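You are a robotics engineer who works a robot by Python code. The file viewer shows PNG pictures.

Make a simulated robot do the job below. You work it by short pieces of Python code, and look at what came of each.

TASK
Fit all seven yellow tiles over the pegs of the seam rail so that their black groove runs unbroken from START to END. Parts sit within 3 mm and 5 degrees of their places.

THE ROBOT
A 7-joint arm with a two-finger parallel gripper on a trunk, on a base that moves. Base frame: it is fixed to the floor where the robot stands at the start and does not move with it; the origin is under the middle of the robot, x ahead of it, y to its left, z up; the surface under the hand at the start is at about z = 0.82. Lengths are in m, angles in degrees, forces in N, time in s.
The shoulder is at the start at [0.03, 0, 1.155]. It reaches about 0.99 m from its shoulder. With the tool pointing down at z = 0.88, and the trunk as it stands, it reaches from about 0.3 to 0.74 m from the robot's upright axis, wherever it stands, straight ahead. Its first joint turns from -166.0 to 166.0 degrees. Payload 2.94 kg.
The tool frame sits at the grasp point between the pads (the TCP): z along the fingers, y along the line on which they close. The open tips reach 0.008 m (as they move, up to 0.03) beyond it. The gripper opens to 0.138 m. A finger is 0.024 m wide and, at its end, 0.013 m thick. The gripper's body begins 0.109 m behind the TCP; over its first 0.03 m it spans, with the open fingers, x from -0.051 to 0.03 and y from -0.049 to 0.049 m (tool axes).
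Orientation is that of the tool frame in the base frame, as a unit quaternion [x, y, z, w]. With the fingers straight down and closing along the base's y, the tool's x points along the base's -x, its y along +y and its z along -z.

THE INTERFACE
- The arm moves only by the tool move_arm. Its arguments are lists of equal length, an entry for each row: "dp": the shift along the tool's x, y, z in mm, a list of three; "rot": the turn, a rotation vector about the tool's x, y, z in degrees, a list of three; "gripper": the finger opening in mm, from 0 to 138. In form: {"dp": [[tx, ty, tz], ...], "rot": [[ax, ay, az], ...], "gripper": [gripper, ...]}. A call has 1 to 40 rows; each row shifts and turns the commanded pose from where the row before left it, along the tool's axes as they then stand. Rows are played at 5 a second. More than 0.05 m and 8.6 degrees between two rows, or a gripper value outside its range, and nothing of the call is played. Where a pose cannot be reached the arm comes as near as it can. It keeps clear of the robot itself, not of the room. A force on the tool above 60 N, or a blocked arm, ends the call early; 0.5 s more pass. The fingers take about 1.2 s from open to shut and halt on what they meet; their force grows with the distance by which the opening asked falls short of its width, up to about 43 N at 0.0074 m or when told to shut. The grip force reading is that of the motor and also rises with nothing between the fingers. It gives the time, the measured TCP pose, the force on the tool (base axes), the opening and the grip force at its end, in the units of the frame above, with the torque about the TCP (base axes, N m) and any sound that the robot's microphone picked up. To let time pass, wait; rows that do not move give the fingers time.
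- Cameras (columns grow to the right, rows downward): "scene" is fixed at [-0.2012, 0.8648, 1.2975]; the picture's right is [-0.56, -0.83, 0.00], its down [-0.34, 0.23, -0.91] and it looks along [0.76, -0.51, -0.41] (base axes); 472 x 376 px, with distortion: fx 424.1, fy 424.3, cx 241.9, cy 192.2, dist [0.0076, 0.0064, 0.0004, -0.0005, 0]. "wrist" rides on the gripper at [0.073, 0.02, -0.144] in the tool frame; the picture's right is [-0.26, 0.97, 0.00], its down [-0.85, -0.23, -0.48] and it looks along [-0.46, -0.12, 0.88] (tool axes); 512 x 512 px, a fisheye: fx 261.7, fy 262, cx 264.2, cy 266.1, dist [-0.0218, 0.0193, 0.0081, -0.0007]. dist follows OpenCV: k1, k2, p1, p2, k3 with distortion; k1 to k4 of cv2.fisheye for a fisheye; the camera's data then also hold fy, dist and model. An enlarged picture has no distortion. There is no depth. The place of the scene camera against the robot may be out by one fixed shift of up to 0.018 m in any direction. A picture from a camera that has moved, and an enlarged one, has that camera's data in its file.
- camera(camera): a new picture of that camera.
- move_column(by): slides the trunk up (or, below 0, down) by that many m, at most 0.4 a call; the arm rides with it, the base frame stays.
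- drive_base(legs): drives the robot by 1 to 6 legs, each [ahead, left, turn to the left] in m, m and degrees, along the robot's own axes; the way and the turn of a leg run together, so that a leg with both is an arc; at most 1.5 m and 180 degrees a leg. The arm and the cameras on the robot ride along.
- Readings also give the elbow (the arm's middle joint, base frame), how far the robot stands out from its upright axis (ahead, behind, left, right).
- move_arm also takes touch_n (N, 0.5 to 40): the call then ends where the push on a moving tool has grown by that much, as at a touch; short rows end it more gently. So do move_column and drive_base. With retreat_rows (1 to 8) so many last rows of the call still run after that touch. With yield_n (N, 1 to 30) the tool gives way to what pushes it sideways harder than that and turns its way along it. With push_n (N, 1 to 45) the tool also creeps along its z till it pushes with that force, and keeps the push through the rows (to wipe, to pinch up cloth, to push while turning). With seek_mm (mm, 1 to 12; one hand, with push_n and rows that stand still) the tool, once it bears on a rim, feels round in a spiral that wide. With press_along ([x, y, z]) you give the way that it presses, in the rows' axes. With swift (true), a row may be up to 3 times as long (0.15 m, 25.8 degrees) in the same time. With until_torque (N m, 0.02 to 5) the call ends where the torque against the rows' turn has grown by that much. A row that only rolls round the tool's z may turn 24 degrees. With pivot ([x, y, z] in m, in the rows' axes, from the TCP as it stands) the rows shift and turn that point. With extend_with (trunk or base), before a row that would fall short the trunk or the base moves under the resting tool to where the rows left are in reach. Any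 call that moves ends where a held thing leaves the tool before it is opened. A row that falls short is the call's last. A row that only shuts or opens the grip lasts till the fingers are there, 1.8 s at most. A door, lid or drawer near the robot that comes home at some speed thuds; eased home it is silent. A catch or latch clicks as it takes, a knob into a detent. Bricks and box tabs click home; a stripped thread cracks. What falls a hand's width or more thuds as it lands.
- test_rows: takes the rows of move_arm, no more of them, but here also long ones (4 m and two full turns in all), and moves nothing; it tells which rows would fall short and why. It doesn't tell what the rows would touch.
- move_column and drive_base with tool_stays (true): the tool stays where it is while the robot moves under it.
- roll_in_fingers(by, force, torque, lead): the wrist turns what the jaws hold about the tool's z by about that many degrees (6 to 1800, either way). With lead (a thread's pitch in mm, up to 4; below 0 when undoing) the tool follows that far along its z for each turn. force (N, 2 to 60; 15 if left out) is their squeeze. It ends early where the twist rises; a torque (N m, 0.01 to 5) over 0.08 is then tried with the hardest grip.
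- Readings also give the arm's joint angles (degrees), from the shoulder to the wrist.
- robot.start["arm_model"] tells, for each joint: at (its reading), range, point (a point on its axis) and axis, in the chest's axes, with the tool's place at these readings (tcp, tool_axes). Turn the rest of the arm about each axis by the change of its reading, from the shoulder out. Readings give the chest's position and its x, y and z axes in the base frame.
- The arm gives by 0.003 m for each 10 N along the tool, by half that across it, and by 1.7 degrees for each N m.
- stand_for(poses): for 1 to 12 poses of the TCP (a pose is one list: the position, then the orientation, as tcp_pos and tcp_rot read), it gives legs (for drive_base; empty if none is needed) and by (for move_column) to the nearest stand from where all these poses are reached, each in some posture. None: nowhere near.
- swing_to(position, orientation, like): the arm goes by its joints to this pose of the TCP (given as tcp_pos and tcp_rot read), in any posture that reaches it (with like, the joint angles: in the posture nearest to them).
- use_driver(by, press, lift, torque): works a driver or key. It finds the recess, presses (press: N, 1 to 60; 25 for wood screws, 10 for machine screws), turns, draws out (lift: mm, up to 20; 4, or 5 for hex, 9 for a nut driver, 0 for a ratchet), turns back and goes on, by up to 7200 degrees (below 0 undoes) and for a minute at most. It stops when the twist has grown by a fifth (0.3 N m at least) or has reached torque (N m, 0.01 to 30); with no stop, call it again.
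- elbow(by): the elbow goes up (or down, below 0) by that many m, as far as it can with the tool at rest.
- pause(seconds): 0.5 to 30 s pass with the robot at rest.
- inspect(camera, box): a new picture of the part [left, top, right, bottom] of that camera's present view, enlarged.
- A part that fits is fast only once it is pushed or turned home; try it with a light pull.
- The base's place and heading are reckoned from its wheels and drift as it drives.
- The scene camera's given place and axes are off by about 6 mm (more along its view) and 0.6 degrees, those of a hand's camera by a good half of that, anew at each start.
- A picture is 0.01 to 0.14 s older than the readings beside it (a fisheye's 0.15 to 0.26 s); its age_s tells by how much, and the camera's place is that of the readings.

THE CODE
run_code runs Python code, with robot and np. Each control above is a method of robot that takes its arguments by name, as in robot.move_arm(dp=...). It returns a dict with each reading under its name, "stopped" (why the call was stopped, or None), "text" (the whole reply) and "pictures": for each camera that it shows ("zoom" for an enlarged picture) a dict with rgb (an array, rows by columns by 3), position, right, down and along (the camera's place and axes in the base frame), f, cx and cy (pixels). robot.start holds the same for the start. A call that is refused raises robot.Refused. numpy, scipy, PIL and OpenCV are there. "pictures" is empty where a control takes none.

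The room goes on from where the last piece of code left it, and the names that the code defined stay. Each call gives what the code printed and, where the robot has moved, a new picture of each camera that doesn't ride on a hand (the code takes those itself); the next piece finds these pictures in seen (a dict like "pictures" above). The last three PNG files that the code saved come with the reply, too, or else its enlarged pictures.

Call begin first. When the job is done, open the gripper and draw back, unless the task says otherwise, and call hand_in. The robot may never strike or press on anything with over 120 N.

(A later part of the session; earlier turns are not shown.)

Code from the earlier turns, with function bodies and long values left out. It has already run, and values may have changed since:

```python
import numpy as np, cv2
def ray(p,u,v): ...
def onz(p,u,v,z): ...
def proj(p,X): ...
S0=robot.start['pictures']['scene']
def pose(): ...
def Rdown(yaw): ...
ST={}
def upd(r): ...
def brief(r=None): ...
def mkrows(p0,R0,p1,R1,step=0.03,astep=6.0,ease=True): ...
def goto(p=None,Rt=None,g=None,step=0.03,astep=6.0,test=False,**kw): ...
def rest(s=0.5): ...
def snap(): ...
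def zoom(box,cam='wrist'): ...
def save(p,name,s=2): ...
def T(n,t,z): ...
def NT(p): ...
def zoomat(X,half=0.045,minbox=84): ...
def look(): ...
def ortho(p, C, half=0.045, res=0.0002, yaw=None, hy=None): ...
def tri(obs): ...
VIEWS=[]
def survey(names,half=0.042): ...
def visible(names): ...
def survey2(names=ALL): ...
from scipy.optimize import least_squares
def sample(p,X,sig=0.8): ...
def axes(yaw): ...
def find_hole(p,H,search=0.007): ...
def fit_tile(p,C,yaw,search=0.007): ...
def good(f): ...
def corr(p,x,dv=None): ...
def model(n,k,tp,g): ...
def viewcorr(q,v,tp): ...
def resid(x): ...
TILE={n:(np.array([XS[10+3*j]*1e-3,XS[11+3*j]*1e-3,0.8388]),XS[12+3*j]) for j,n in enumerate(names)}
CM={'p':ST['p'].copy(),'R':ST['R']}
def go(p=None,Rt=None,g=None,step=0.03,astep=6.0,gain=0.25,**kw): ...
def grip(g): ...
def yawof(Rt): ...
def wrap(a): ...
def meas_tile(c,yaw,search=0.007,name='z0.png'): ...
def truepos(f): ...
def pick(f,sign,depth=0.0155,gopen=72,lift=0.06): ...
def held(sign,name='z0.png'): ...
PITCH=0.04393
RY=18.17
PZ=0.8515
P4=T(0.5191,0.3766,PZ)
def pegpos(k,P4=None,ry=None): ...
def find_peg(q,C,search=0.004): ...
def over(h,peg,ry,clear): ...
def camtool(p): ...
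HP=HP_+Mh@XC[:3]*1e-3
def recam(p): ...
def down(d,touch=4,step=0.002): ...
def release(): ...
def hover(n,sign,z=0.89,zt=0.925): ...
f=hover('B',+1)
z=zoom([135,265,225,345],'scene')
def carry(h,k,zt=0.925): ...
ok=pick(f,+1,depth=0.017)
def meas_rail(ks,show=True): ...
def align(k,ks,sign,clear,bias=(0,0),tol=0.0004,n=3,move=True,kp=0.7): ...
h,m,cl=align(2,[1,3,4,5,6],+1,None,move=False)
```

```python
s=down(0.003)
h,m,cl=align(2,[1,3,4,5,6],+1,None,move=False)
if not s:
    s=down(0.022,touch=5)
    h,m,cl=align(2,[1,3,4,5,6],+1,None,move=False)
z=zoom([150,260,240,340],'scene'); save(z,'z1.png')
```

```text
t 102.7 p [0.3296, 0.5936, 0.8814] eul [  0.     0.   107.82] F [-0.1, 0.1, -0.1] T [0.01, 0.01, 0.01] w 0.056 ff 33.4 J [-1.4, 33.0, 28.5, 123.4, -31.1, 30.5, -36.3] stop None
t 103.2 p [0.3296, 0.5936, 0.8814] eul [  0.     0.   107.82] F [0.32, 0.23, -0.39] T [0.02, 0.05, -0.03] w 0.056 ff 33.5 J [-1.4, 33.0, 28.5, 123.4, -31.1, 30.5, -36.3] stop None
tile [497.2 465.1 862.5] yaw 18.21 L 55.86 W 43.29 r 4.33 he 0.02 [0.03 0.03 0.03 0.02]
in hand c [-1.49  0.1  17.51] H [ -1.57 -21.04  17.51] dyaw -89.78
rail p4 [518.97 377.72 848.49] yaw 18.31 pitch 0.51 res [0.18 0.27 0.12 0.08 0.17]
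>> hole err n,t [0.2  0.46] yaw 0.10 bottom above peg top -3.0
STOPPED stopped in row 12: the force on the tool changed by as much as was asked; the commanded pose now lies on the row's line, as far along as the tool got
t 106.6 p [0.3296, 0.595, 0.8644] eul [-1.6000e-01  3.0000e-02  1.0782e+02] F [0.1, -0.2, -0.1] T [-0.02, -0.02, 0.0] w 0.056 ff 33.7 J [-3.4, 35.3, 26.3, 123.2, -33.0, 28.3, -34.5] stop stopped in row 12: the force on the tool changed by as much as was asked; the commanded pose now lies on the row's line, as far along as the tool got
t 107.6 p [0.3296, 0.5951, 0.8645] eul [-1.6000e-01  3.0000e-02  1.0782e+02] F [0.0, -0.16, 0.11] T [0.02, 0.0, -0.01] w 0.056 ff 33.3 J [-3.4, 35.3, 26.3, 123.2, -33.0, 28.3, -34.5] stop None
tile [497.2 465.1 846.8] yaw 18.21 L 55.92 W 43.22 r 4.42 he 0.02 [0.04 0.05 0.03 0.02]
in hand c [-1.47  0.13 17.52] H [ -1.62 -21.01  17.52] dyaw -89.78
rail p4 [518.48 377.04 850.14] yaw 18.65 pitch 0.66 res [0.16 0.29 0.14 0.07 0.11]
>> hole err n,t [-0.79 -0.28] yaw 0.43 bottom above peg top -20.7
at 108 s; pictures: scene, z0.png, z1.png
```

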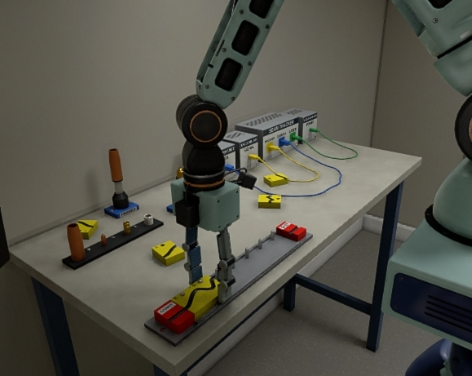

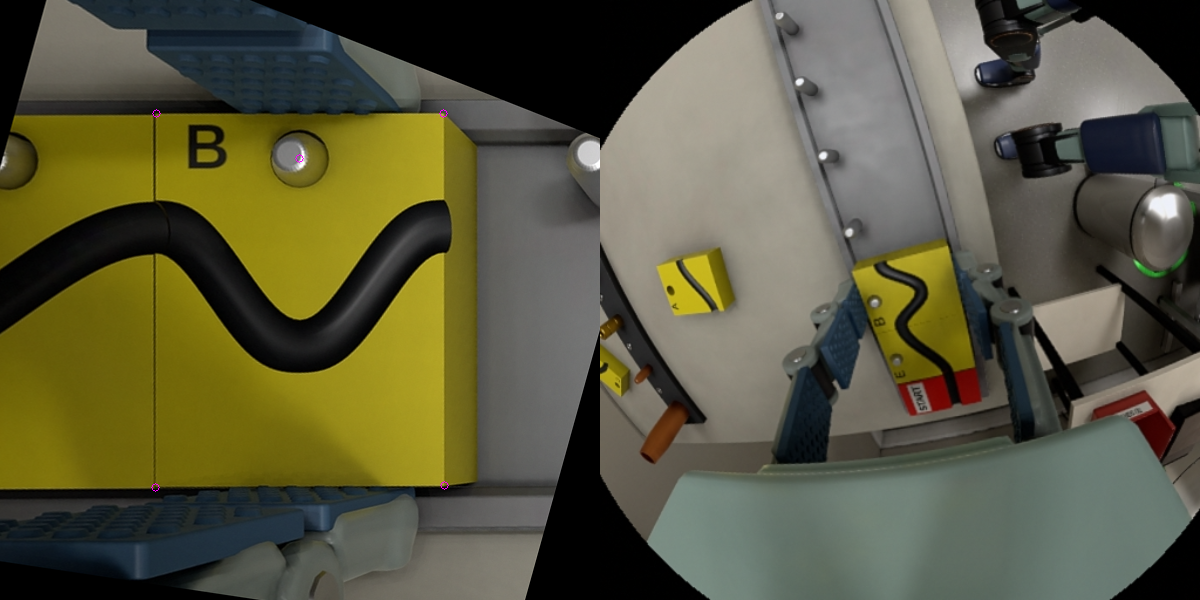

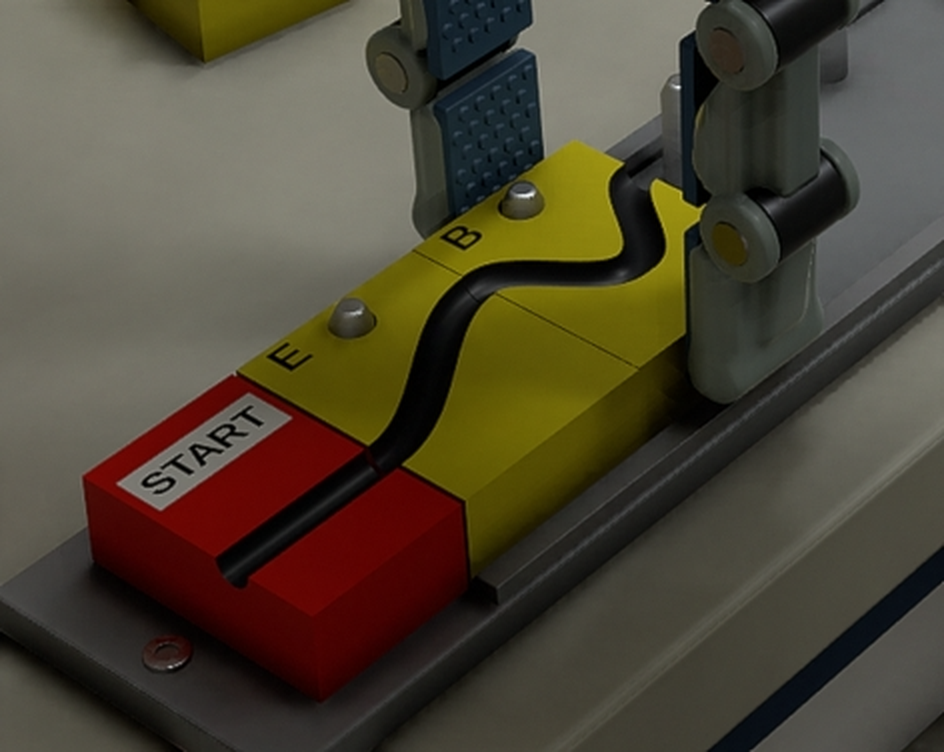

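```python
release()
go(T(0.58,0.27,0.93),Rdown(60)); go(T(0.62,0.225,0.93),Rdown(5)); look(); Fa=ST['full']
print(NT(tri([(VIEWS[4]['full'],8,273),(VIEWS[7]['full'],490,352)])))
za=zoom([215,235,375,395]); qa=recam(za); save(za,'z0.png',1.5)
zs=zoom([155,155,235,225],'scene'); save(zs,'z1.png',1.5)
save(Fa,'w0.png',1.5)
```

```text
t 111.5 p [0.3293, 0.594, 0.9291] eul [-1.6000e-01  3.0000e-02  1.0782e+02] F [-1.0, -0.1, 0.7] T [-0.04, 0.04, 0.0] w 0.0801 ff 0.1 J [3.0, 26.9, 33.8, 123.0, -25.2, 36.7, -41.2] stop None
[0.79405891 0.24567632 0.92413921]
at 117 s; pictures: scene, z0.png, z1.png, w0.png
```

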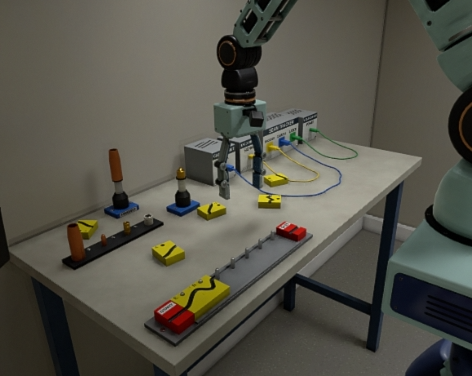

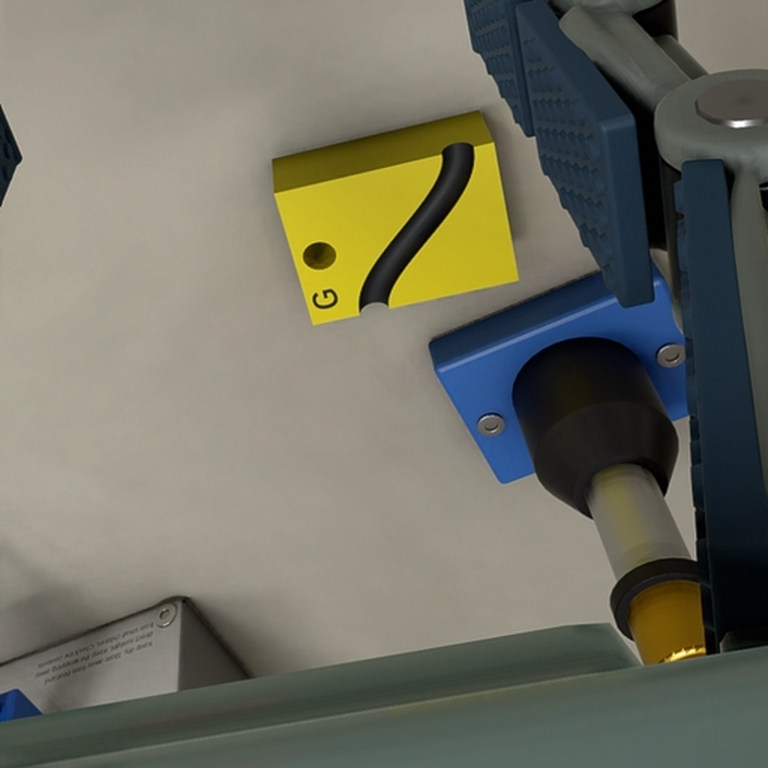

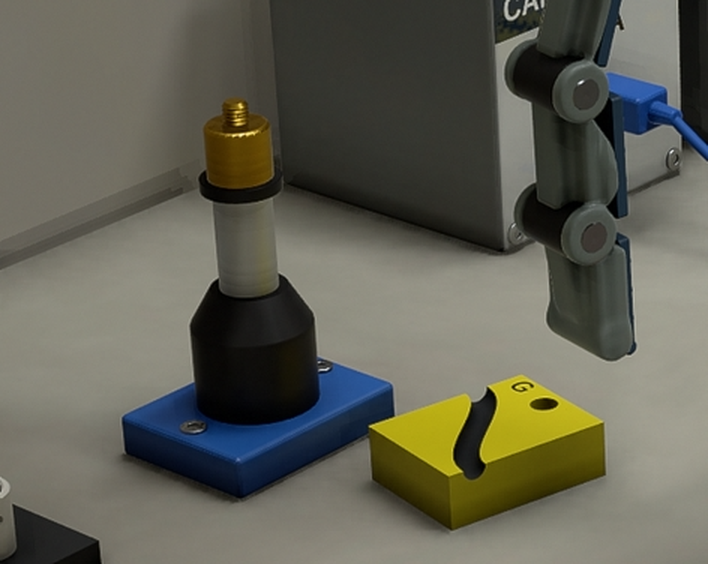

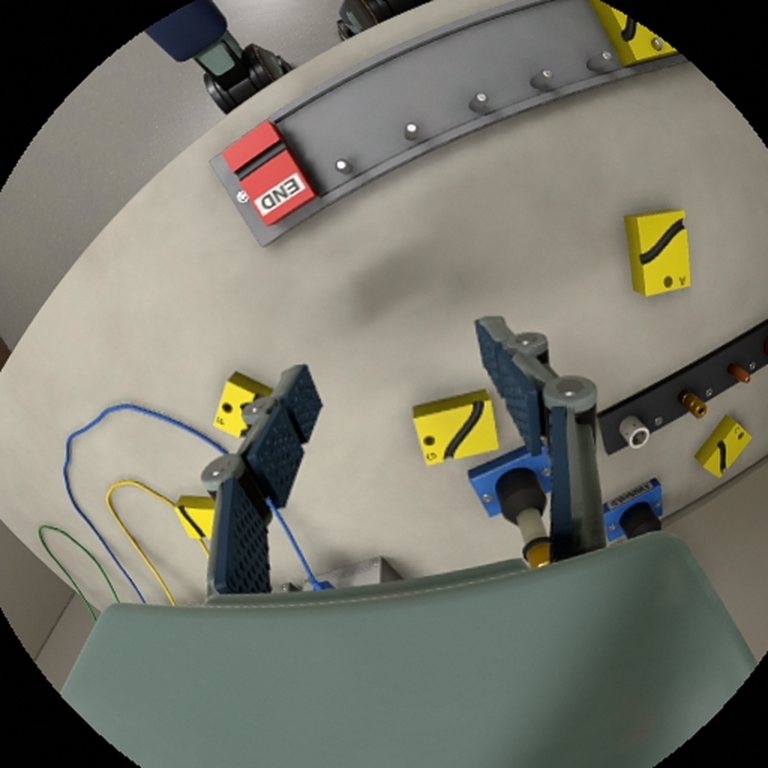

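```python
f=hover('G',+1)
ok=good(f) and pick(f,+1,depth=0.017)
if ok:
    h=held(+1); go(T(0.60,0.25,0.925)); carry(h,3)
    h,m,cl=align(3,[2,4,5,6,7],+1,0.002,bias=(0,-0.0002),n=2,tol=0.0006)
```

```text
t 120.1 p [0.6101, 0.4319, 0.8911] eul [0.12 0.22 5.04] F [0.4, -0.1, 0.0] T [0.01, 0.0, 0.0] w 0.0801 ff 0.0 J [9.8, 48.7, 4.7, 82.7, -4.5, 49.0, 9.5] stop None
tile [713.9 226.9 838.8] yaw -85.00 L 55.94 W 43.24 r 4.35 he 0.01 [0.02 0.03 0.02 0.02]
top [713.8 226.9 839.1]
t 122.8 p [0.6093, 0.4375, 0.8563] eul [-0.24 -0.22  4.93] F [-0.1, 0.2, 0.5] T [-0.01, -0.01, 0.01] w 0.072 ff 0.0 J [9.5, 52.1, 5.1, 83.0, -6.0, 45.0, 11.2] stop None
t 124.9 p [0.6092, 0.4376, 0.8563] eul [-0.24 -0.22  4.93] F [-0.12, -0.14, 0.53] T [-0.01, 0.02, 0.01] w 0.0559 ff 33.2 J [9.5, 52.1, 5.1, 83.0, -6.0, 45.0, 11.1] stop None
t 126.6 p [0.6073, 0.4344, 0.9174] eul [-0.24 -0.22  4.93] F [-0.4, 0.4, -0.4] T [0.01, -0.01, 0.06] w 0.0559 ff 33.6 J [9.9, 45.8, 5.5, 83.4, -5.3, 50.8, 10.6] stop None
tile [713.7 227.  898.4] yaw -85.21 L 56.14 W 43.32 r 4.23 he 0.08 [0.49 0.03 0.02 0.02]
in hand c [ 0.41  0.11 17.  ] H [  0.42 -20.88  17.  ] dyaw -90.21
t 134.4 p [0.3441, 0.5548, 0.8899] eul [  0.    0.  108.3] F [-0.2, -0.2, -1.2] T [0.0, 0.03, 0.01] w 0.0559 ff 33.1 J [5.8, 30.2, 29.5, 126.5, -29.5, 30.0, -43.7] stop None
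tile [498.2 420.8 873. ] yaw 18.21 L 56.14 W 43.36 r 4.35 he 0.00 [0.02 0.04 0.02 0.02]
in hand c [ 0.43  0.12 16.95] H [  0.49 -21.04  16.95] dyaw -90.15
rail p4 [519.07 378.01 850.85] yaw 18.49 pitch 0.59 res [0.17 0.28 0.15 0.09 0.14]
>> hole err n,t [-0.59  1.16] yaw 0.28 bottom above peg top 6.0
tile [497.8 421.5 869.1] yaw 18.39 L 56.12 W 43.33 r 4.35 he 0.00 [0.02 0.04 0.02 0.02]
in hand c [ 0.43  0.1  17.01] H [  0.49 -21.05  17.01] dyaw -90.17
rail p4 [519.48 378.36 850.14] yaw 18.52 pitch 0.00 res [0.09 0.12 0.06 0.01 0.07]
>> hole err n,t [0.2 0.7] yaw 0.13 bottom above peg top 3.1
tile [497.9 422.  869.1] yaw 18.50 L 56.14 W 43.36 r 4.36 he 0.01 [0.02 0.03 0.02 0.02]
in hand c [ 0.44  0.12 16.94] H [  0.5  -21.04  16.94] dyaw -90.15
rail p4 [519.73 377.4  850.88] yaw 18.44 pitch 0.38 res [0.13 0.25 0.06 0.03 0.1 ]
>> hole err n,t [ 0.39 -0.73] yaw -0.06 bottom above peg top 2.1
at 137 s; pictures: scene, z0.png
```

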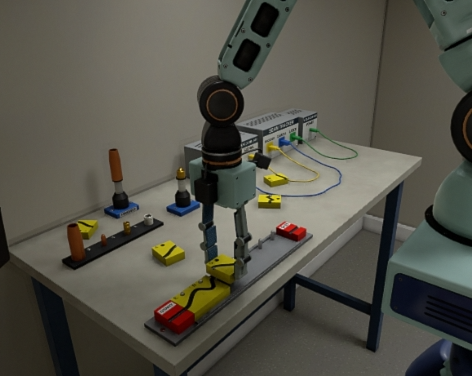

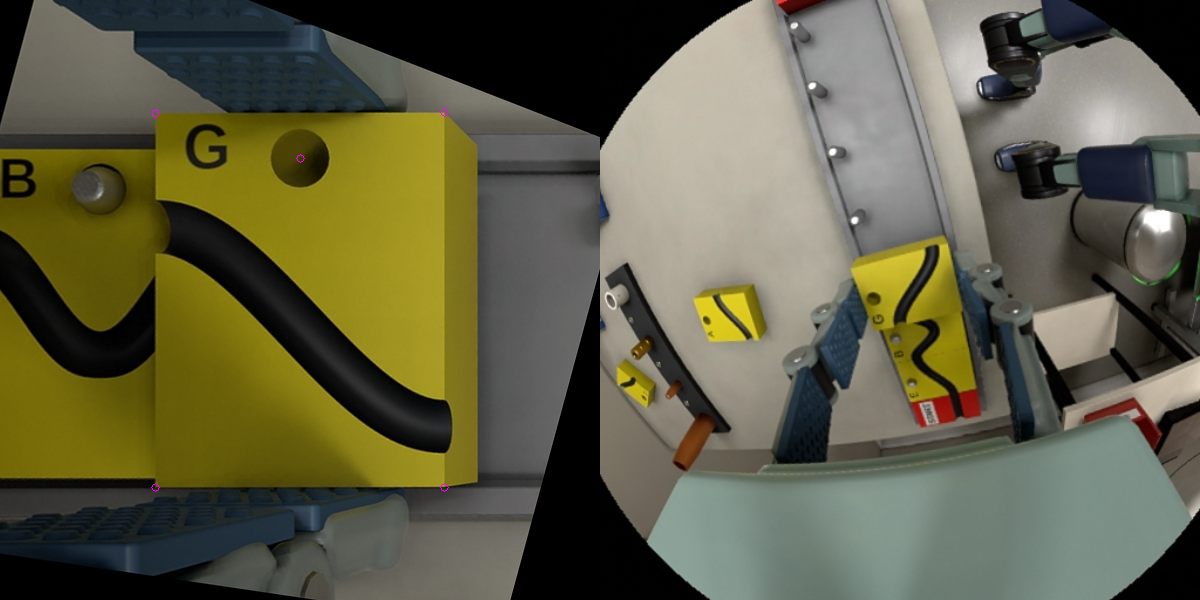

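```python
def seat(k,ks,sign,cl,bias=(0,0),box=None):
    s=down(cl+0.002)
    h,m,cl=align(k,ks,sign,None,bias=bias,tol=0.0006,n=1,move=not s)
    if not s:
        s=down(0.024,touch=5)
        h,m,cl=align(k,ks,sign,None,move=False)
    u,v=proj(S0,pegpos(k)-axes(RY)[0]*0.02)[0]
    z=zoom([u-42,v-28,u+42,v+38],'scene'); save(z,'z1.png')
    return h,m,cl
go(CM['p']+T(0.0002,-0.0005,0),gain=0)
h,m,cl=seat(3,[2,4,5,6,7],+1,cl,bias=(0,-0.0002))
```

```text
t 138.2 p [0.3435, 0.5541, 0.8824] eul [ 1.6000e-01 -3.0000e-02  1.0839e+02] F [-0.7, -1.2, -0.2] T [-0.03, 0.07, 0.0] w 0.0559 ff 33.7 J [4.5, 31.5, 28.3, 126.3, -30.7, 29.0, -42.5] stop None
t 138.7 p [0.3435, 0.5541, 0.8824] eul [ 1.6000e-01 -3.0000e-02  1.0823e+02] F [-1.21, -0.55, -0.47] T [-0.07, 0.04, 0.0] w 0.0559 ff 33.6 J [4.5, 31.5, 28.3, 126.2, -30.6, 29.0, -42.5] stop None
tile [498.1 421.5 864.9] yaw 18.49 L 56.15 W 43.36 r 4.35 he 0.00 [0.02 0.04 0.02 0.02]
in hand c [ 0.45  0.13 16.92] H [  0.5  -21.03  16.92] dyaw -90.16
rail p4 [518.78 377.02 851.89] yaw 18.77 pitch 0.50 res [0.12 0.24 0.11 0.12 0.1 ]
>> hole err n,t [-1.01 -0.62] yaw 0.28 bottom above peg top -3.1
tile [497.4 421.  864.9] yaw 18.71 L 56.14 W 43.36 r 4.35 he 0.00 [0.02 0.04 0.02 0.02]
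in hand c [ 0.43  0.12 16.95] H [  0.49 -21.04  16.95] dyaw -90.14
rail p4 [519.49 376.87 850.45] yaw 17.88 pitch -0.03 res [0.36 0.58 0.3  0.02 0.23]
>> hole err n,t [ 1.08 -0.34] yaw -0.83 bottom above peg top -1.3
STOPPED stopped in row 12: the force on the tool changed by as much as was asked; the commanded pose now lies on the row's line, as far along as the tool got
t 143.2 p [0.3433, 0.554, 0.8646] eul [9.0000e-02 7.0000e-02 1.0871e+02] F [-0.1, -0.9, 0.5] T [0.02, 0.02, -0.03] w 0.0559 ff 33.2 J [2.6, 33.8, 26.0, 126.3, -33.0, 26.5, -41.0] stop stopped in row 12: the force on the tool changed by as much as was asked; the commanded pose now lies on the row's line, as far along as the tool got
t 144.2 p [0.3432, 0.554, 0.8646] eul [9.0000e-02 7.0000e-02 1.0871e+02] F [0.39, 0.27, 0.42] T [0.0, -0.02, -0.01] w 0.0559 ff 33.6 J [2.6, 33.8, 26.0, 126.3, -33.0, 26.5, -41.0] stop None
tile [497.4 421.  846.9] yaw 18.68 L 56.19 W 43.39 r 4.45 he 0.04 [0.01 0.03 0.02 0.02]
in hand c [ 0.46  0.15 16.82] H [  0.47 -21.09  16.82] dyaw -90.17
rail p4 [518.62 377.1  851.43] yaw 18.46 pitch 0.50 res [0.19 0.33 0.21 0.08 0.13]
>> hole err n,t [-0.28  0.07] yaw -0.22 bottom above peg top -20.5
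at 145 s; pictures: scene, z0.png, z1.png
```

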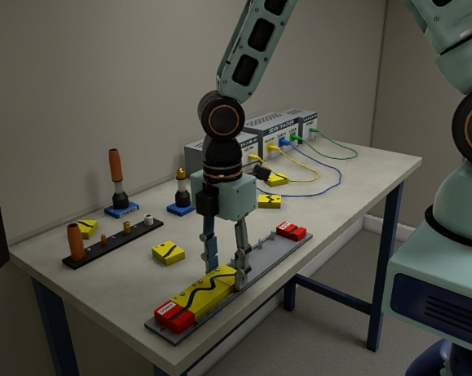

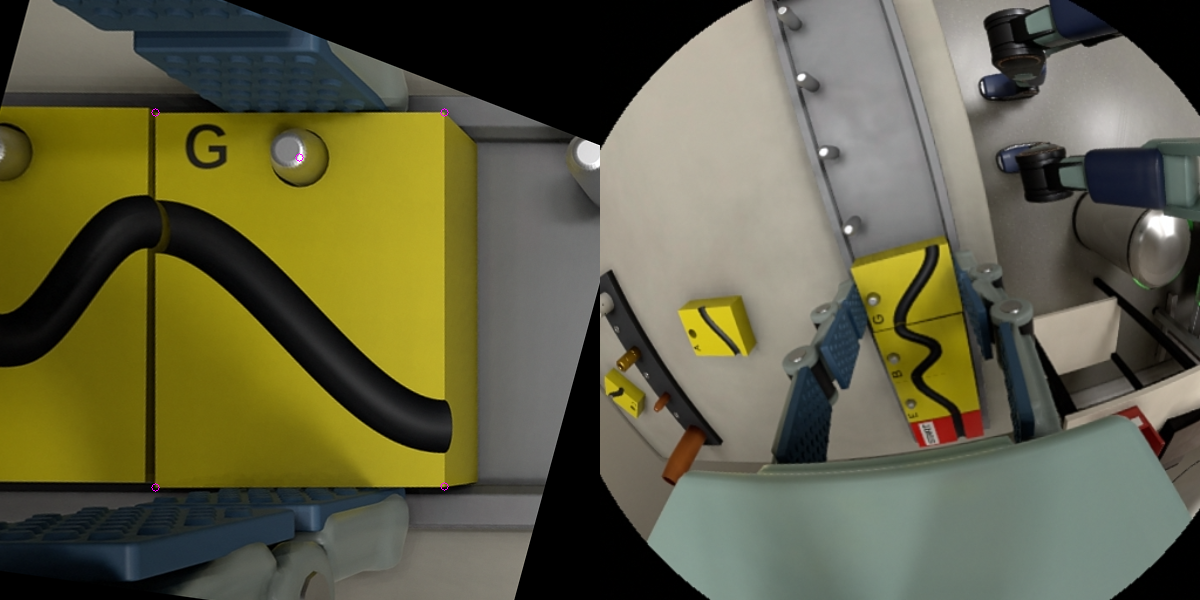

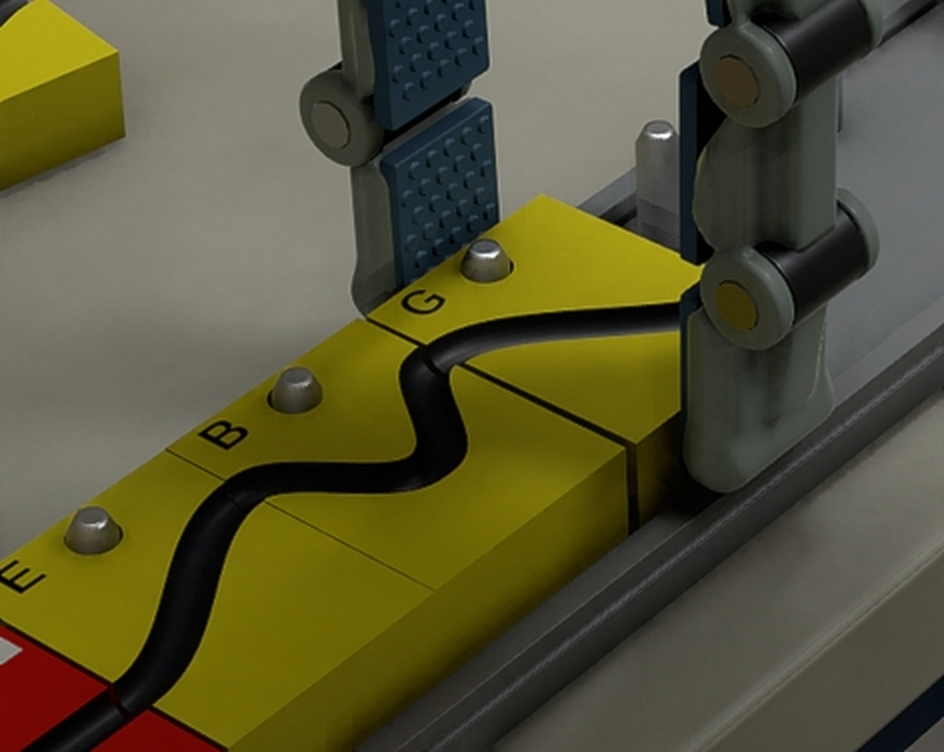

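```python
release()
f=hover('A',+1)
ok=good(f) and pick(f,+1,depth=0.017)
if ok:
    h=held(+1); carry(h,4)
    h,m,cl=align(4,[3,5,6,7],+1,0.002,bias=(0,-0.0002),n=2,tol=0.0006)
```

```text
t 148.1 p [0.3453, 0.5551, 0.9288] eul [-3.000e-02 -1.600e-01  1.088e+02] F [-0.2, 0.4, 0.0] T [0.01, 0.0, -0.04] w 0.0805 ff 0.3 J [9.6, 25.4, 34.2, 125.5, -24.4, 35.5, -48.4] stop None
t 151.6 p [0.4937, 0.601, 0.8922] eul [ 0.24 -0.1  97.38] F [0.0, 0.0, 0.5] T [0.01, -0.04, -0.02] w 0.0805 ff 0.1 J [4.8, 45.6, 26.2, 94.7, -25.9, 46.1, -46.3] stop None
tile [655.3 418.9 838.8] yaw 7.05 L 55.86 W 43.18 r 4.34 he 0.01 [0.02 0.02 0.02 0.02]
top [655.2 418.9 838.8]
t 154.2 p [0.4927, 0.6, 0.8565] eul [-0.23  0.26 96.89] F [-0.2, 1.1, 0.6] T [0.04, 0.02, -0.02] w 0.0725 ff 0.3 J [3.0, 48.9, 24.0, 94.8, -27.7, 42.3, -44.1] stop None
t 156.1 p [0.4938, 0.6003, 0.8567] eul [-6.000e-02  4.100e-01  9.681e+01] F [0.46, -0.25, -0.06] T [0.02, -0.01, -0.01] w 0.056 ff 32.9 J [3.0, 49.0, 24.0, 94.6, -27.7, 42.5, -44.2] stop None
t 157.8 p [0.4925, 0.5986, 0.9158] eul [-0.23  0.26 96.89] F [0.4, -0.1, 0.1] T [0.02, -0.02, -0.02] w 0.056 ff 33.2 J [5.0, 42.7, 26.7, 95.0, -24.6, 48.2, -46.3] stop None
tile [655.1 418.9 898.1] yaw 6.98 L 55.84 W 43.35 r 4.35 he 0.01 [0.05 0.03 0.09 0.02]
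in hand c [ 0.14  0.21 17.45] H [  0.2  -20.92  17.45] dyaw -90.07
t 161.7 p [0.3573, 0.5129, 0.8921] eul [ -0.2    0.28 108.14] F [0.2, 0.4, -0.7] T [-0.02, -0.02, -0.01] w 0.056 ff 32.8 J [11.5, 28.5, 28.8, 128.9, -29.3, 28.7, -49.5] stop None
tile [498.1 376.8 873.9] yaw 18.10 L 55.73 W 43.28 r 4.34 he 0.02 [0.05 0.03 0.04 0.02]
in hand c [ 0.09  0.12 17.74] H [  0.15 -21.01  17.76] dyaw -90.11
rail p4 [519.36 376.61 850.21] yaw 18.21 pitch 0.56 res [0.05 0.13 0.01 0.04]
>> hole err n,t [ 0.13 -0.38] yaw 0.11 bottom above peg top 7.1
tile [498.2 376.5 868.8] yaw 18.20 L 55.80 W 43.35 r 4.34 he 0.01 [0.05 0.03 0.09 0.02]
in hand c [ 0.12  0.18 17.51] H [  0.19 -20.94  17.51] dyaw -90.10
rail p4 [517.64 376.64 849.95] yaw 18.42 pitch 0.29 res [0.07 0.18 0.03 0.09]
>> hole err n,t [-1.61 -0.05] yaw 0.23 bottom above peg top 2.5
tile [496.6 376.4 868.8] yaw 18.43 L 55.78 W 43.32 r 4.34 he 0.01 [0.04 0.03 0.04 0.02]
in hand c [ 0.12  0.16 17.59] H [  0.19 -20.97  17.59] dyaw -90.09
rail p4 [518.37 377.12 849.92] yaw 18.62 pitch 0.19 res [0.06 0.14 0.06 0.09]
>> hole err n,t [0.69 0.48] yaw 0.20 bottom above peg top 2.5
at 164 s; pictures: scene, z0.png
```

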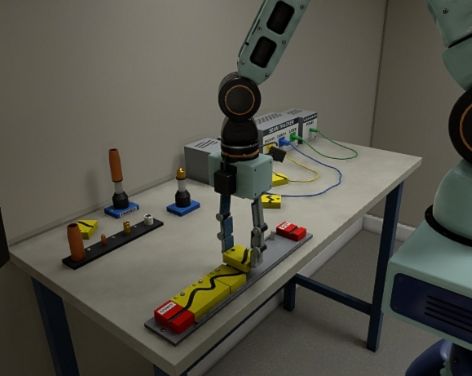

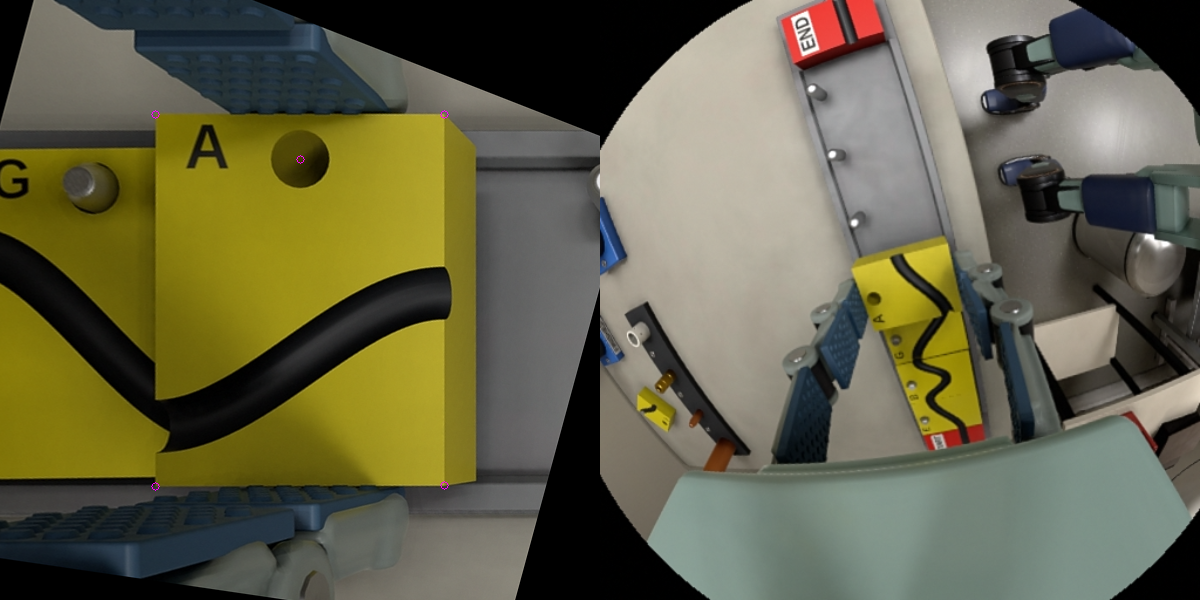

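```python
h,m,cl=seat(4,[3,5,6,7],+1,cl,bias=(0,-0.0002))
```

```text
t 165.4 p [0.3559, 0.5117, 0.8817] eul [ -0.39   0.14 108.23] F [1.9, 1.2, 0.8] T [0.08, -0.05, 0.01] w 0.056 ff 33.5 J [10.4, 29.6, 27.4, 129.4, -30.8, 26.8, -48.3] stop None
t 165.9 p [0.3559, 0.5117, 0.8816] eul [ -0.39   0.14 108.23] F [1.81, 2.16, 0.09] T [0.06, -0.08, 0.03] w 0.056 ff 33.5 J [10.4, 29.6, 27.3, 129.4, -30.8, 26.8, -48.3] stop None
tile [496.6 376.3 864.3] yaw 18.41 L 55.73 W 43.29 r 4.34 he 0.02 [0.05 0.02 0.04 0.02]
in hand c [ 0.09  0.1  17.72] H [  0.15 -21.02  17.72] dyaw -90.11
rail p4 [518.43 377.13 850.48] yaw 18.36 pitch 0.52 res [0.07 0.21 0.05 0.11]
>> hole err n,t [0.71 0.45] yaw -0.06 bottom above peg top -2.7
tile [497.1 376.7 864.3] yaw 18.36 L 55.72 W 43.29 r 4.33 he 0.02 [0.05 0.03 0.04 0.02]
in hand c [ 0.1   0.12 17.73] H [  0.16 -21.    17.73] dyaw -90.12
rail p4 [518.91 377.08 850.36] yaw 18.41 pitch 0.53 res [0.05 0.13 0.01 0.05]
>> hole err n,t [0.71 0.09] yaw 0.05 bottom above peg top -2.6
STOPPED stopped in row 12: the force on the tool changed by as much as was asked; the commanded pose now lies on the row's line, as far along as the tool got
t 170.2 p [0.3569, 0.5122, 0.865] eul [ -0.2    0.28 108.14] F [1.1, 0.0, 0.4] T [-0.03, 0.01, 0.02] w 0.056 ff 33.2 J [8.0, 32.2, 24.8, 128.9, -33.0, 24.8, -46.2] stop stopped in row 12: the force on the tool changed by as much as was asked; the commanded pose now lies on the row's line, as far along as the tool got
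t 171.2 p [0.3569, 0.5122, 0.865] eul [ -0.2    0.28 108.14] F [0.28, -0.12, 0.21] T [-0.02, 0.01, -0.01] w 0.056 ff 32.9 J [8.0, 32.2, 24.8, 128.9, -33.0, 24.8, -46.2] stop None
tile [497.1 376.7 847.3] yaw 18.35 L 55.79 W 43.32 r 4.44 he 0.04 [0.04 0.03 0.05 0.02]
in hand c [ 0.13  0.15 17.58] H [  0.17 -21.08  17.58] dyaw -90.13
rail p4 [518.66 376.89 849.84] yaw 18.58 pitch 0.27 res [0.06 0.12 0.09 0.09]
>> hole err n,t [0.38 0.12] yaw 0.23 bottom above peg top -18.9
at 172 s; pictures: scene, z0.png, z1.png
```

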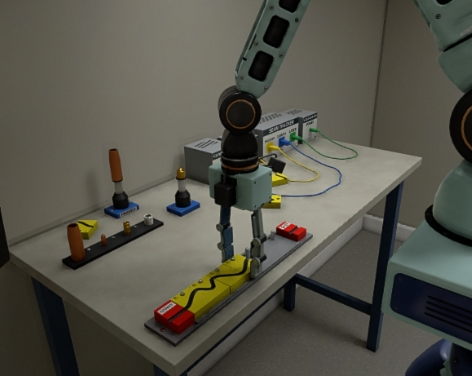

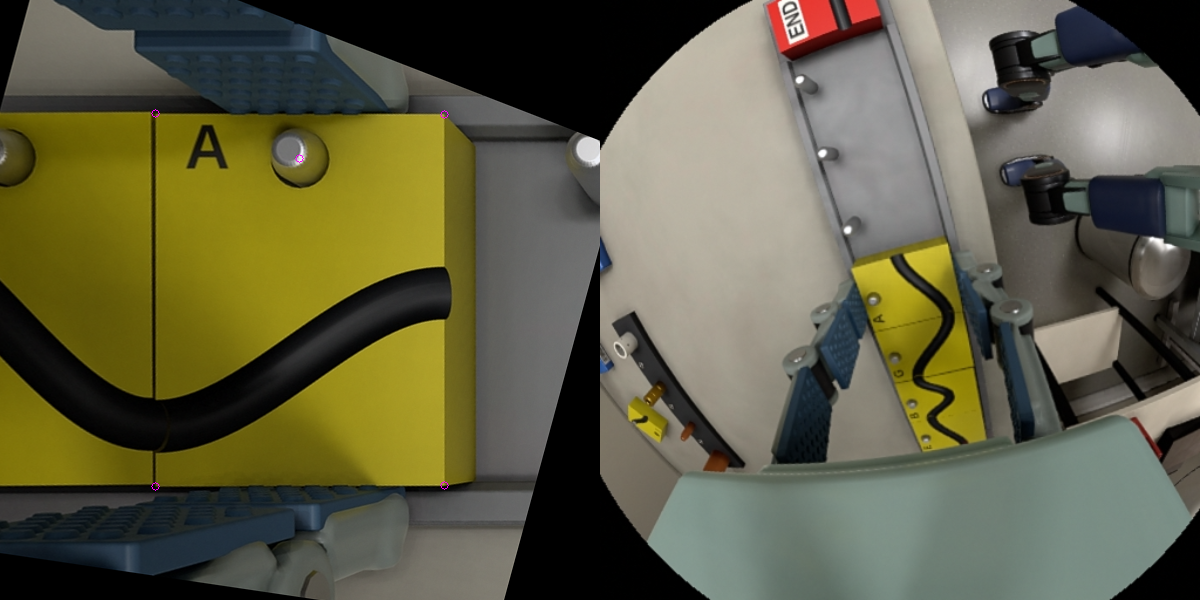

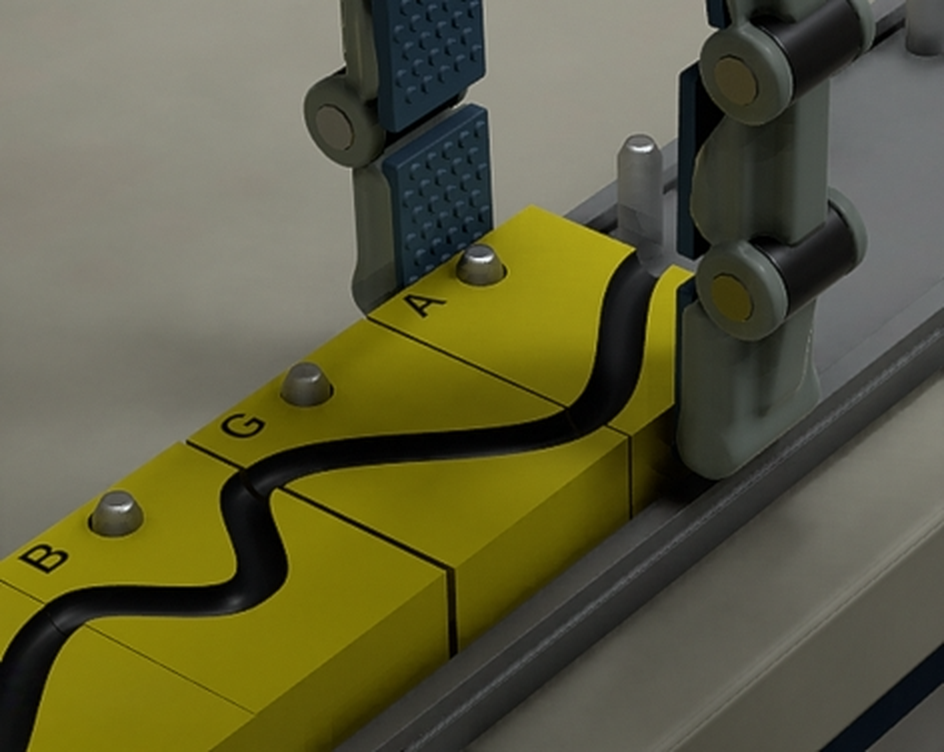

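```python
release()
f=hover('F',+1)
save(ST['full'],'w0.png',1.5)
ok=good(f) and pick(f,+1,depth=0.017)
if ok:
    h=held(+1); carry(h,5)
    h,m,cl=align(5,[3,4,6,7],+1,0.002,bias=(0,-0.0001),n=2,tol=0.0006)
```

```text
t 175.3 p [0.3555, 0.5119, 0.93] eul [ -0.36   0.3  108.14] F [-0.4, -0.1, 0.2] T [0.0, 0.0, 0.01] w 0.08 ff 0.2 J [15.8, 22.9, 33.8, 128.9, -23.6, 33.9, -54.3] stop None
t 182.4 p [0.5713, 0.288, 0.8894] eul [  0.18   0.18 -39.15] F [0.3, -0.7, 0.2] T [-0.02, 0.01, -0.01] w 0.08 ff 0.0 J [17.4, 42.5, -5.7, 95.3, 6.2, 42.5, 31.1] stop None
tile [631.8  97.3 838.8] yaw -128.75 L 56.02 W 43.32 r 4.35 he 0.00 [0.03 0.04 0.02 0.03]
top [631.7  97.5 839.4]
t 185.0 p [0.5709, 0.2878, 0.8566] eul [  0.32   0.12 -39.15] F [0.4, -0.5, -0.5] T [0.04, 0.0, -0.01] w 0.0719 ff 0.4 J [17.7, 46.0, -5.4, 95.4, 6.7, 38.9, 30.7] stop None
t 187.0 p [0.5719, 0.2872, 0.8571] eul [ 3.000e-02  2.500e-01 -3.864e+01] F [0.15, 0.01, -0.39] T [0.04, -0.02, 0.03] w 0.056 ff 33.4 J [17.6, 46.1, -5.5, 95.2, 6.4, 39.1, 30.6] stop None
t 189.0 p [0.5718, 0.2885, 0.9151] eul [ 3.000e-02  2.500e-01 -3.879e+01] F [0.1, 0.6, -0.1] T [0.01, 0.0, 0.0] w 0.056 ff 33.7 J [17.9, 39.7, -4.9, 95.0, 4.5, 45.7, 32.1] stop None
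tile [631.4  98.3 898.7] yaw -128.72 L 55.93 W 43.28 r 4.28 he 0.06 [0.15 0.05 0.18 0.03]
in hand c [ 0.97  0.22 17.4 ] H [  0.9 -20.9  17.4] dyaw -89.96
t 196.7 p [0.371, 0.472, 0.8896] eul [ -0.13   0.19 108.23] F [-0.1, -0.1, -0.3] T [-0.02, 0.0, 0.01] w 0.056 ff 33.3 J [17.4, 27.7, 27.8, 130.3, -28.3, 27.6, -56.9] stop None
tile [498.3 332.8 873.3] yaw 18.22 L 55.80 W 43.25 r 4.35 he 0.00 [0.05 0.04 0.04 0.02]
in hand c [ 0.89  0.12 17.68] H [  0.88 -21.01  17.69] dyaw -89.94
rail p4 [519.07 376.24 851.64] yaw 18.37 pitch 1.01 res [0.14 0.7  0.08 0.05]
>> hole err n,t [-0.09 -0.65] yaw 0.15 bottom above peg top 5.9
tile [498.2 332.3 869.3] yaw 18.35 L 55.78 W 43.22 r 4.34 he 0.01 [0.04 0.03 0.03 0.02]
in hand c [ 0.87  0.12 17.75] H [  0.87 -21.02  17.75] dyaw -89.92
rail p4 [519.56 376.4  850.87] yaw 18.41 pitch 0.83 res [0.11 0.84 0.11 0.05]
>> hole err n,t [ 0.49 -0.06] yaw 0.06 bottom above peg top 2.6
at 198 s; pictures: scene, w0.png, z0.png
```

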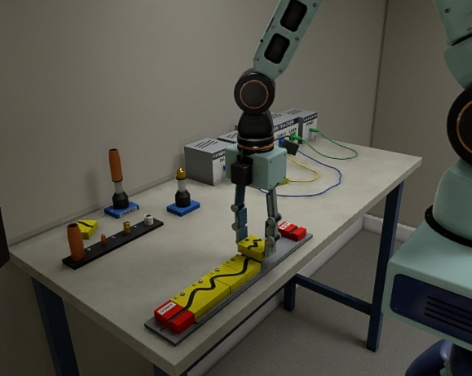

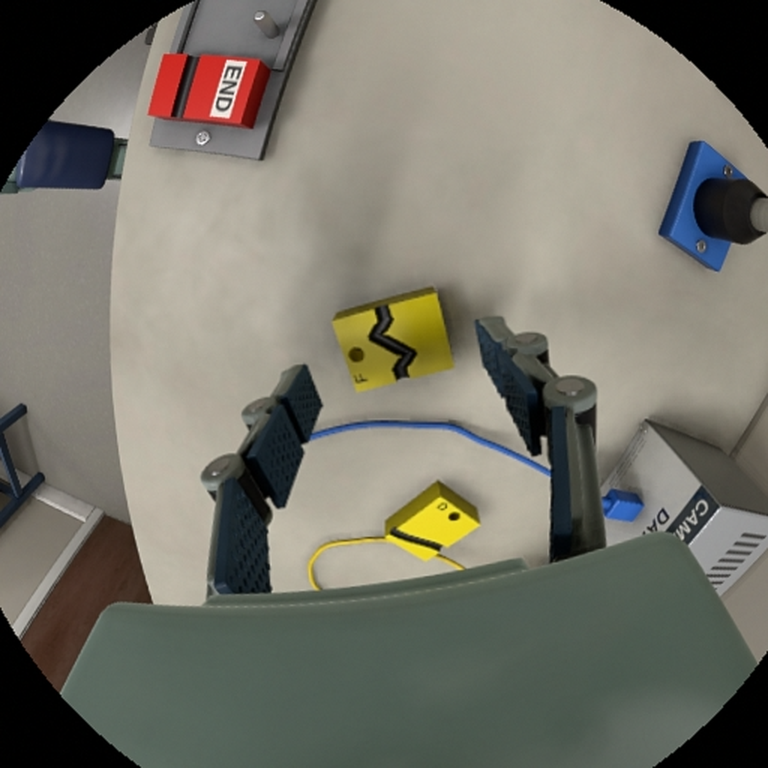

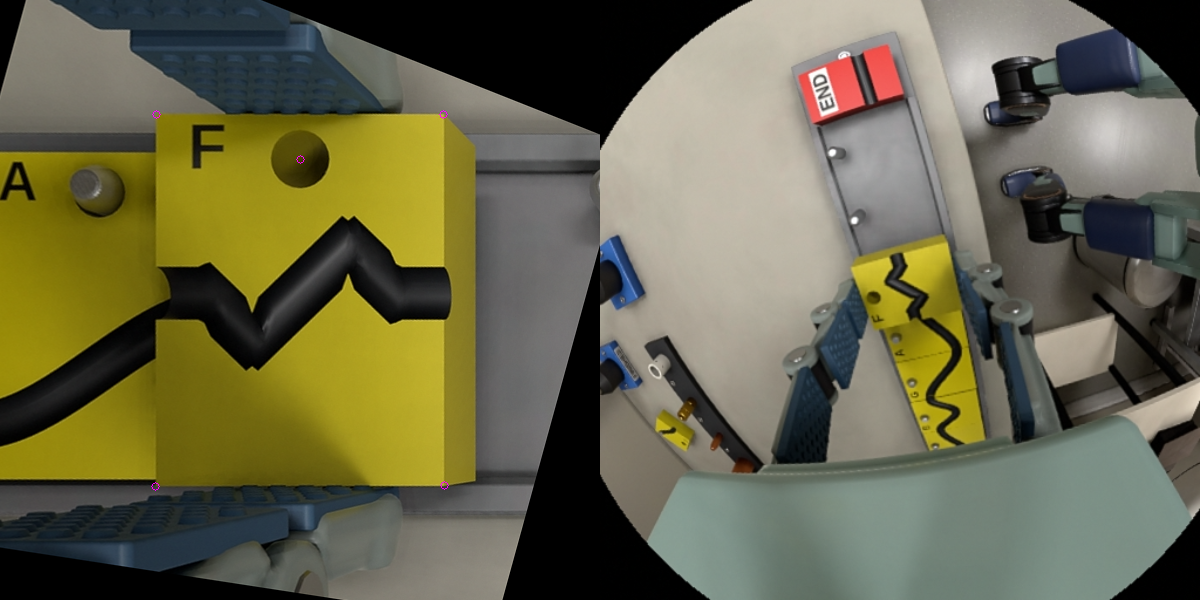

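```python
h,m,cl=seat(5,[3,4,6,7],+1,cl,bias=(0,-0.0001))
```

```text
t 199.1 p [0.3703, 0.4712, 0.8814] eul [ -0.13   0.19 108.14] F [-0.4, -0.5, -0.8] T [0.01, 0.03, 0.01] w 0.056 ff 33.8 J [16.5, 28.7, 26.6, 130.5, -29.4, 26.4, -55.9] stop None
t 199.6 p [0.3703, 0.4712, 0.8814] eul [ -0.13   0.19 108.23] F [-0.19, 0.01, -0.47] T [0.0, -0.01, -0.01] w 0.056 ff 33.8 J [16.5, 28.7, 26.6, 130.5, -29.4, 26.4, -55.9] stop None
tile [498.3 332.3 864.8] yaw 18.33 L 55.78 W 43.23 r 4.34 he 0.02 [0.05 0.03 0.04 0.02]
in hand c [ 0.89  0.1  17.73] H [  0.88 -21.03  17.73] dyaw -89.93
rail p4 [519.59 376.26 850.82] yaw 18.38 pitch 0.85 res [0.11 0.42 0.1  0.05]
>> hole err n,t [ 0.48 -0.19] yaw 0.04 bottom above peg top -1.9
STOPPED stopped in row 12: the force on the tool changed by as much as was asked; the commanded pose now lies on the row's line, as far along as the tool got
t 203.1 p [0.3702, 0.4707, 0.8643] eul [ -0.13   0.19 108.23] F [-0.4, 0.7, 0.2] T [-0.01, 0.04, -0.02] w 0.056 ff 33.5 J [14.2, 31.3, 23.9, 130.3, -31.8, 23.9, -53.9] stop stopped in row 12: the force on the tool changed by as much as was asked; the commanded pose now lies on the row's line, as far along as the tool got
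t 204.1 p [0.3702, 0.4707, 0.8643] eul [ -0.13   0.19 108.23] F [0.07, -0.3, 0.53] T [-0.05, 0.08, 0.01] w 0.056 ff 33.6 J [14.2, 31.3, 23.9, 130.3, -31.8, 23.9, -53.9] stop None
tile [498.2 332.4 846.6] yaw 18.33 L 55.89 W 43.32 r 4.45 he 0.05 [0.04 0.03 0.05 0.02]
in hand c [ 0.95  0.19 17.4 ] H [  0.85 -20.97  17.4 ] dyaw -89.93
rail p4 [519.15 376.68 850.6 ] yaw 18.41 pitch 0.87 res [0.1  0.45 0.06 0.03]
>> hole err n,t [0.13 0.31] yaw 0.08 bottom above peg top -19.5
at 205 s; pictures: scene, z0.png, z1.png
```

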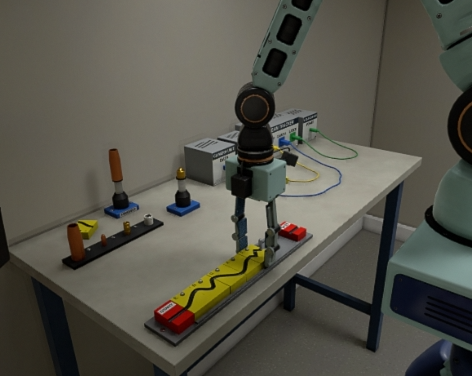

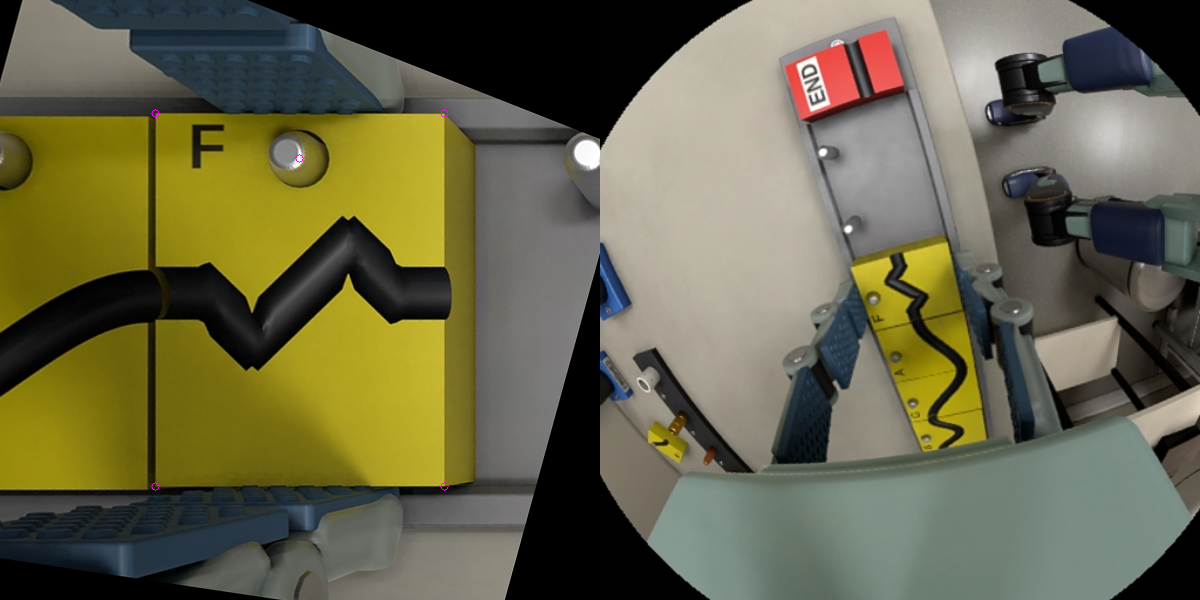

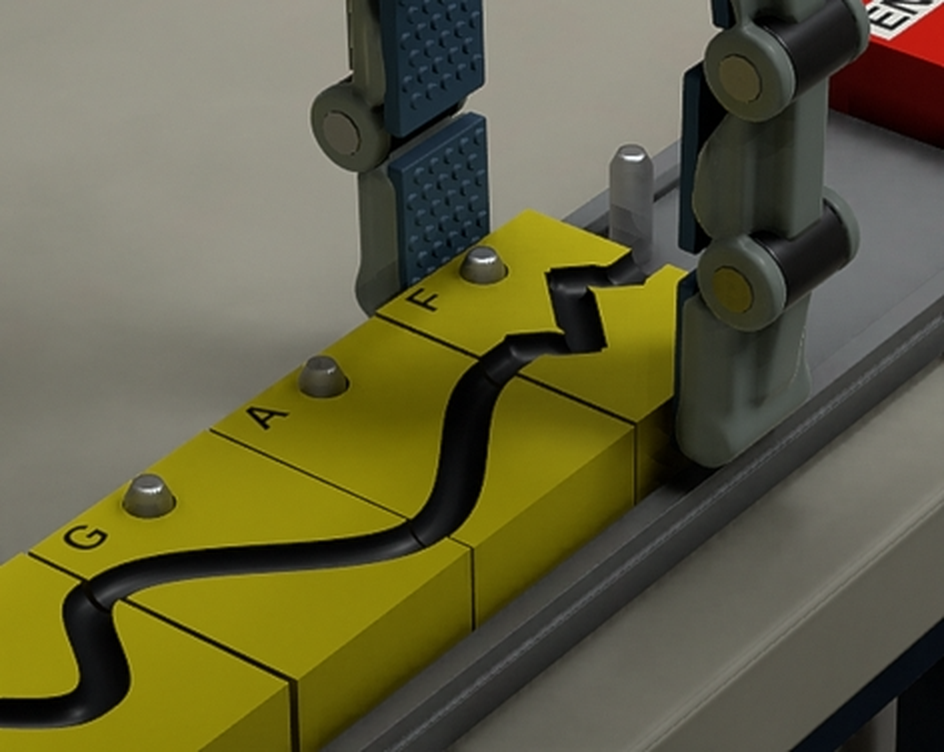

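```python
go(CM['p']+T(0,0.0004,0),gain=0)
release()
go(T(0.55,0.36,1.0),Rdown(90)); go(T(0.74,0.45,1.03),Rdown(53.5)); brief()
Fc=look(); qc=recam(Fc); save(Fc,'w0.png',2)
c,th=TILE['C']
for z in (1.0,0.856):
    print(goto([c[0],c[1],z],Rdown(53.5),test=True)['text'])
```

```text
t 208.9 p [0.3713, 0.4713, 0.9288] eul [ -0.23   0.12 108.23] F [0.7, 0.1, -0.2] T [0.01, -0.02, 0.0] w 0.0797 ff 0.6 J [22.1, 22.1, 32.9, 129.8, -22.4, 33.3, -62.1] stop None
t 212.8 p [0.5631, 0.6588, 1.0298] eul [-5.000e-02  1.500e-01  5.364e+01] F [0.3, 0.8, -0.5] T [-0.01, -0.03, -0.04] w 0.0797 ff 0.0 J [-4.4, 46.6, 20.7, 63.9, -15.9, 72.3, -11.4] stop None
would fall short: row 5, 6, 7 (row 5: the arm is stretched; short by 0.028 m and 0.0 degrees; no clear posture reaches the last pose from here; it does with the base 0.2 m ahead and 0.0 to the left; it does with the tool turned by [24.0, -18.0, 0.0] degrees about the base axes; with extend_with the robot looks for a place from which the rows are in reach)
would fall short: row 7, 8, 9, 10 (row 7: the arm is stretched; short by 0.016 m and 0.0 degrees; no clear posture reaches the last pose from here; it does with the base 0.2 m ahead and 0.0 to the left; it does with the tool turned by [24.0, -18.0, 0.0] degrees about the base axes; with extend_with the robot looks for a place from which the rows are in reach)
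at 213 s; pictures: scene, w0.png
```

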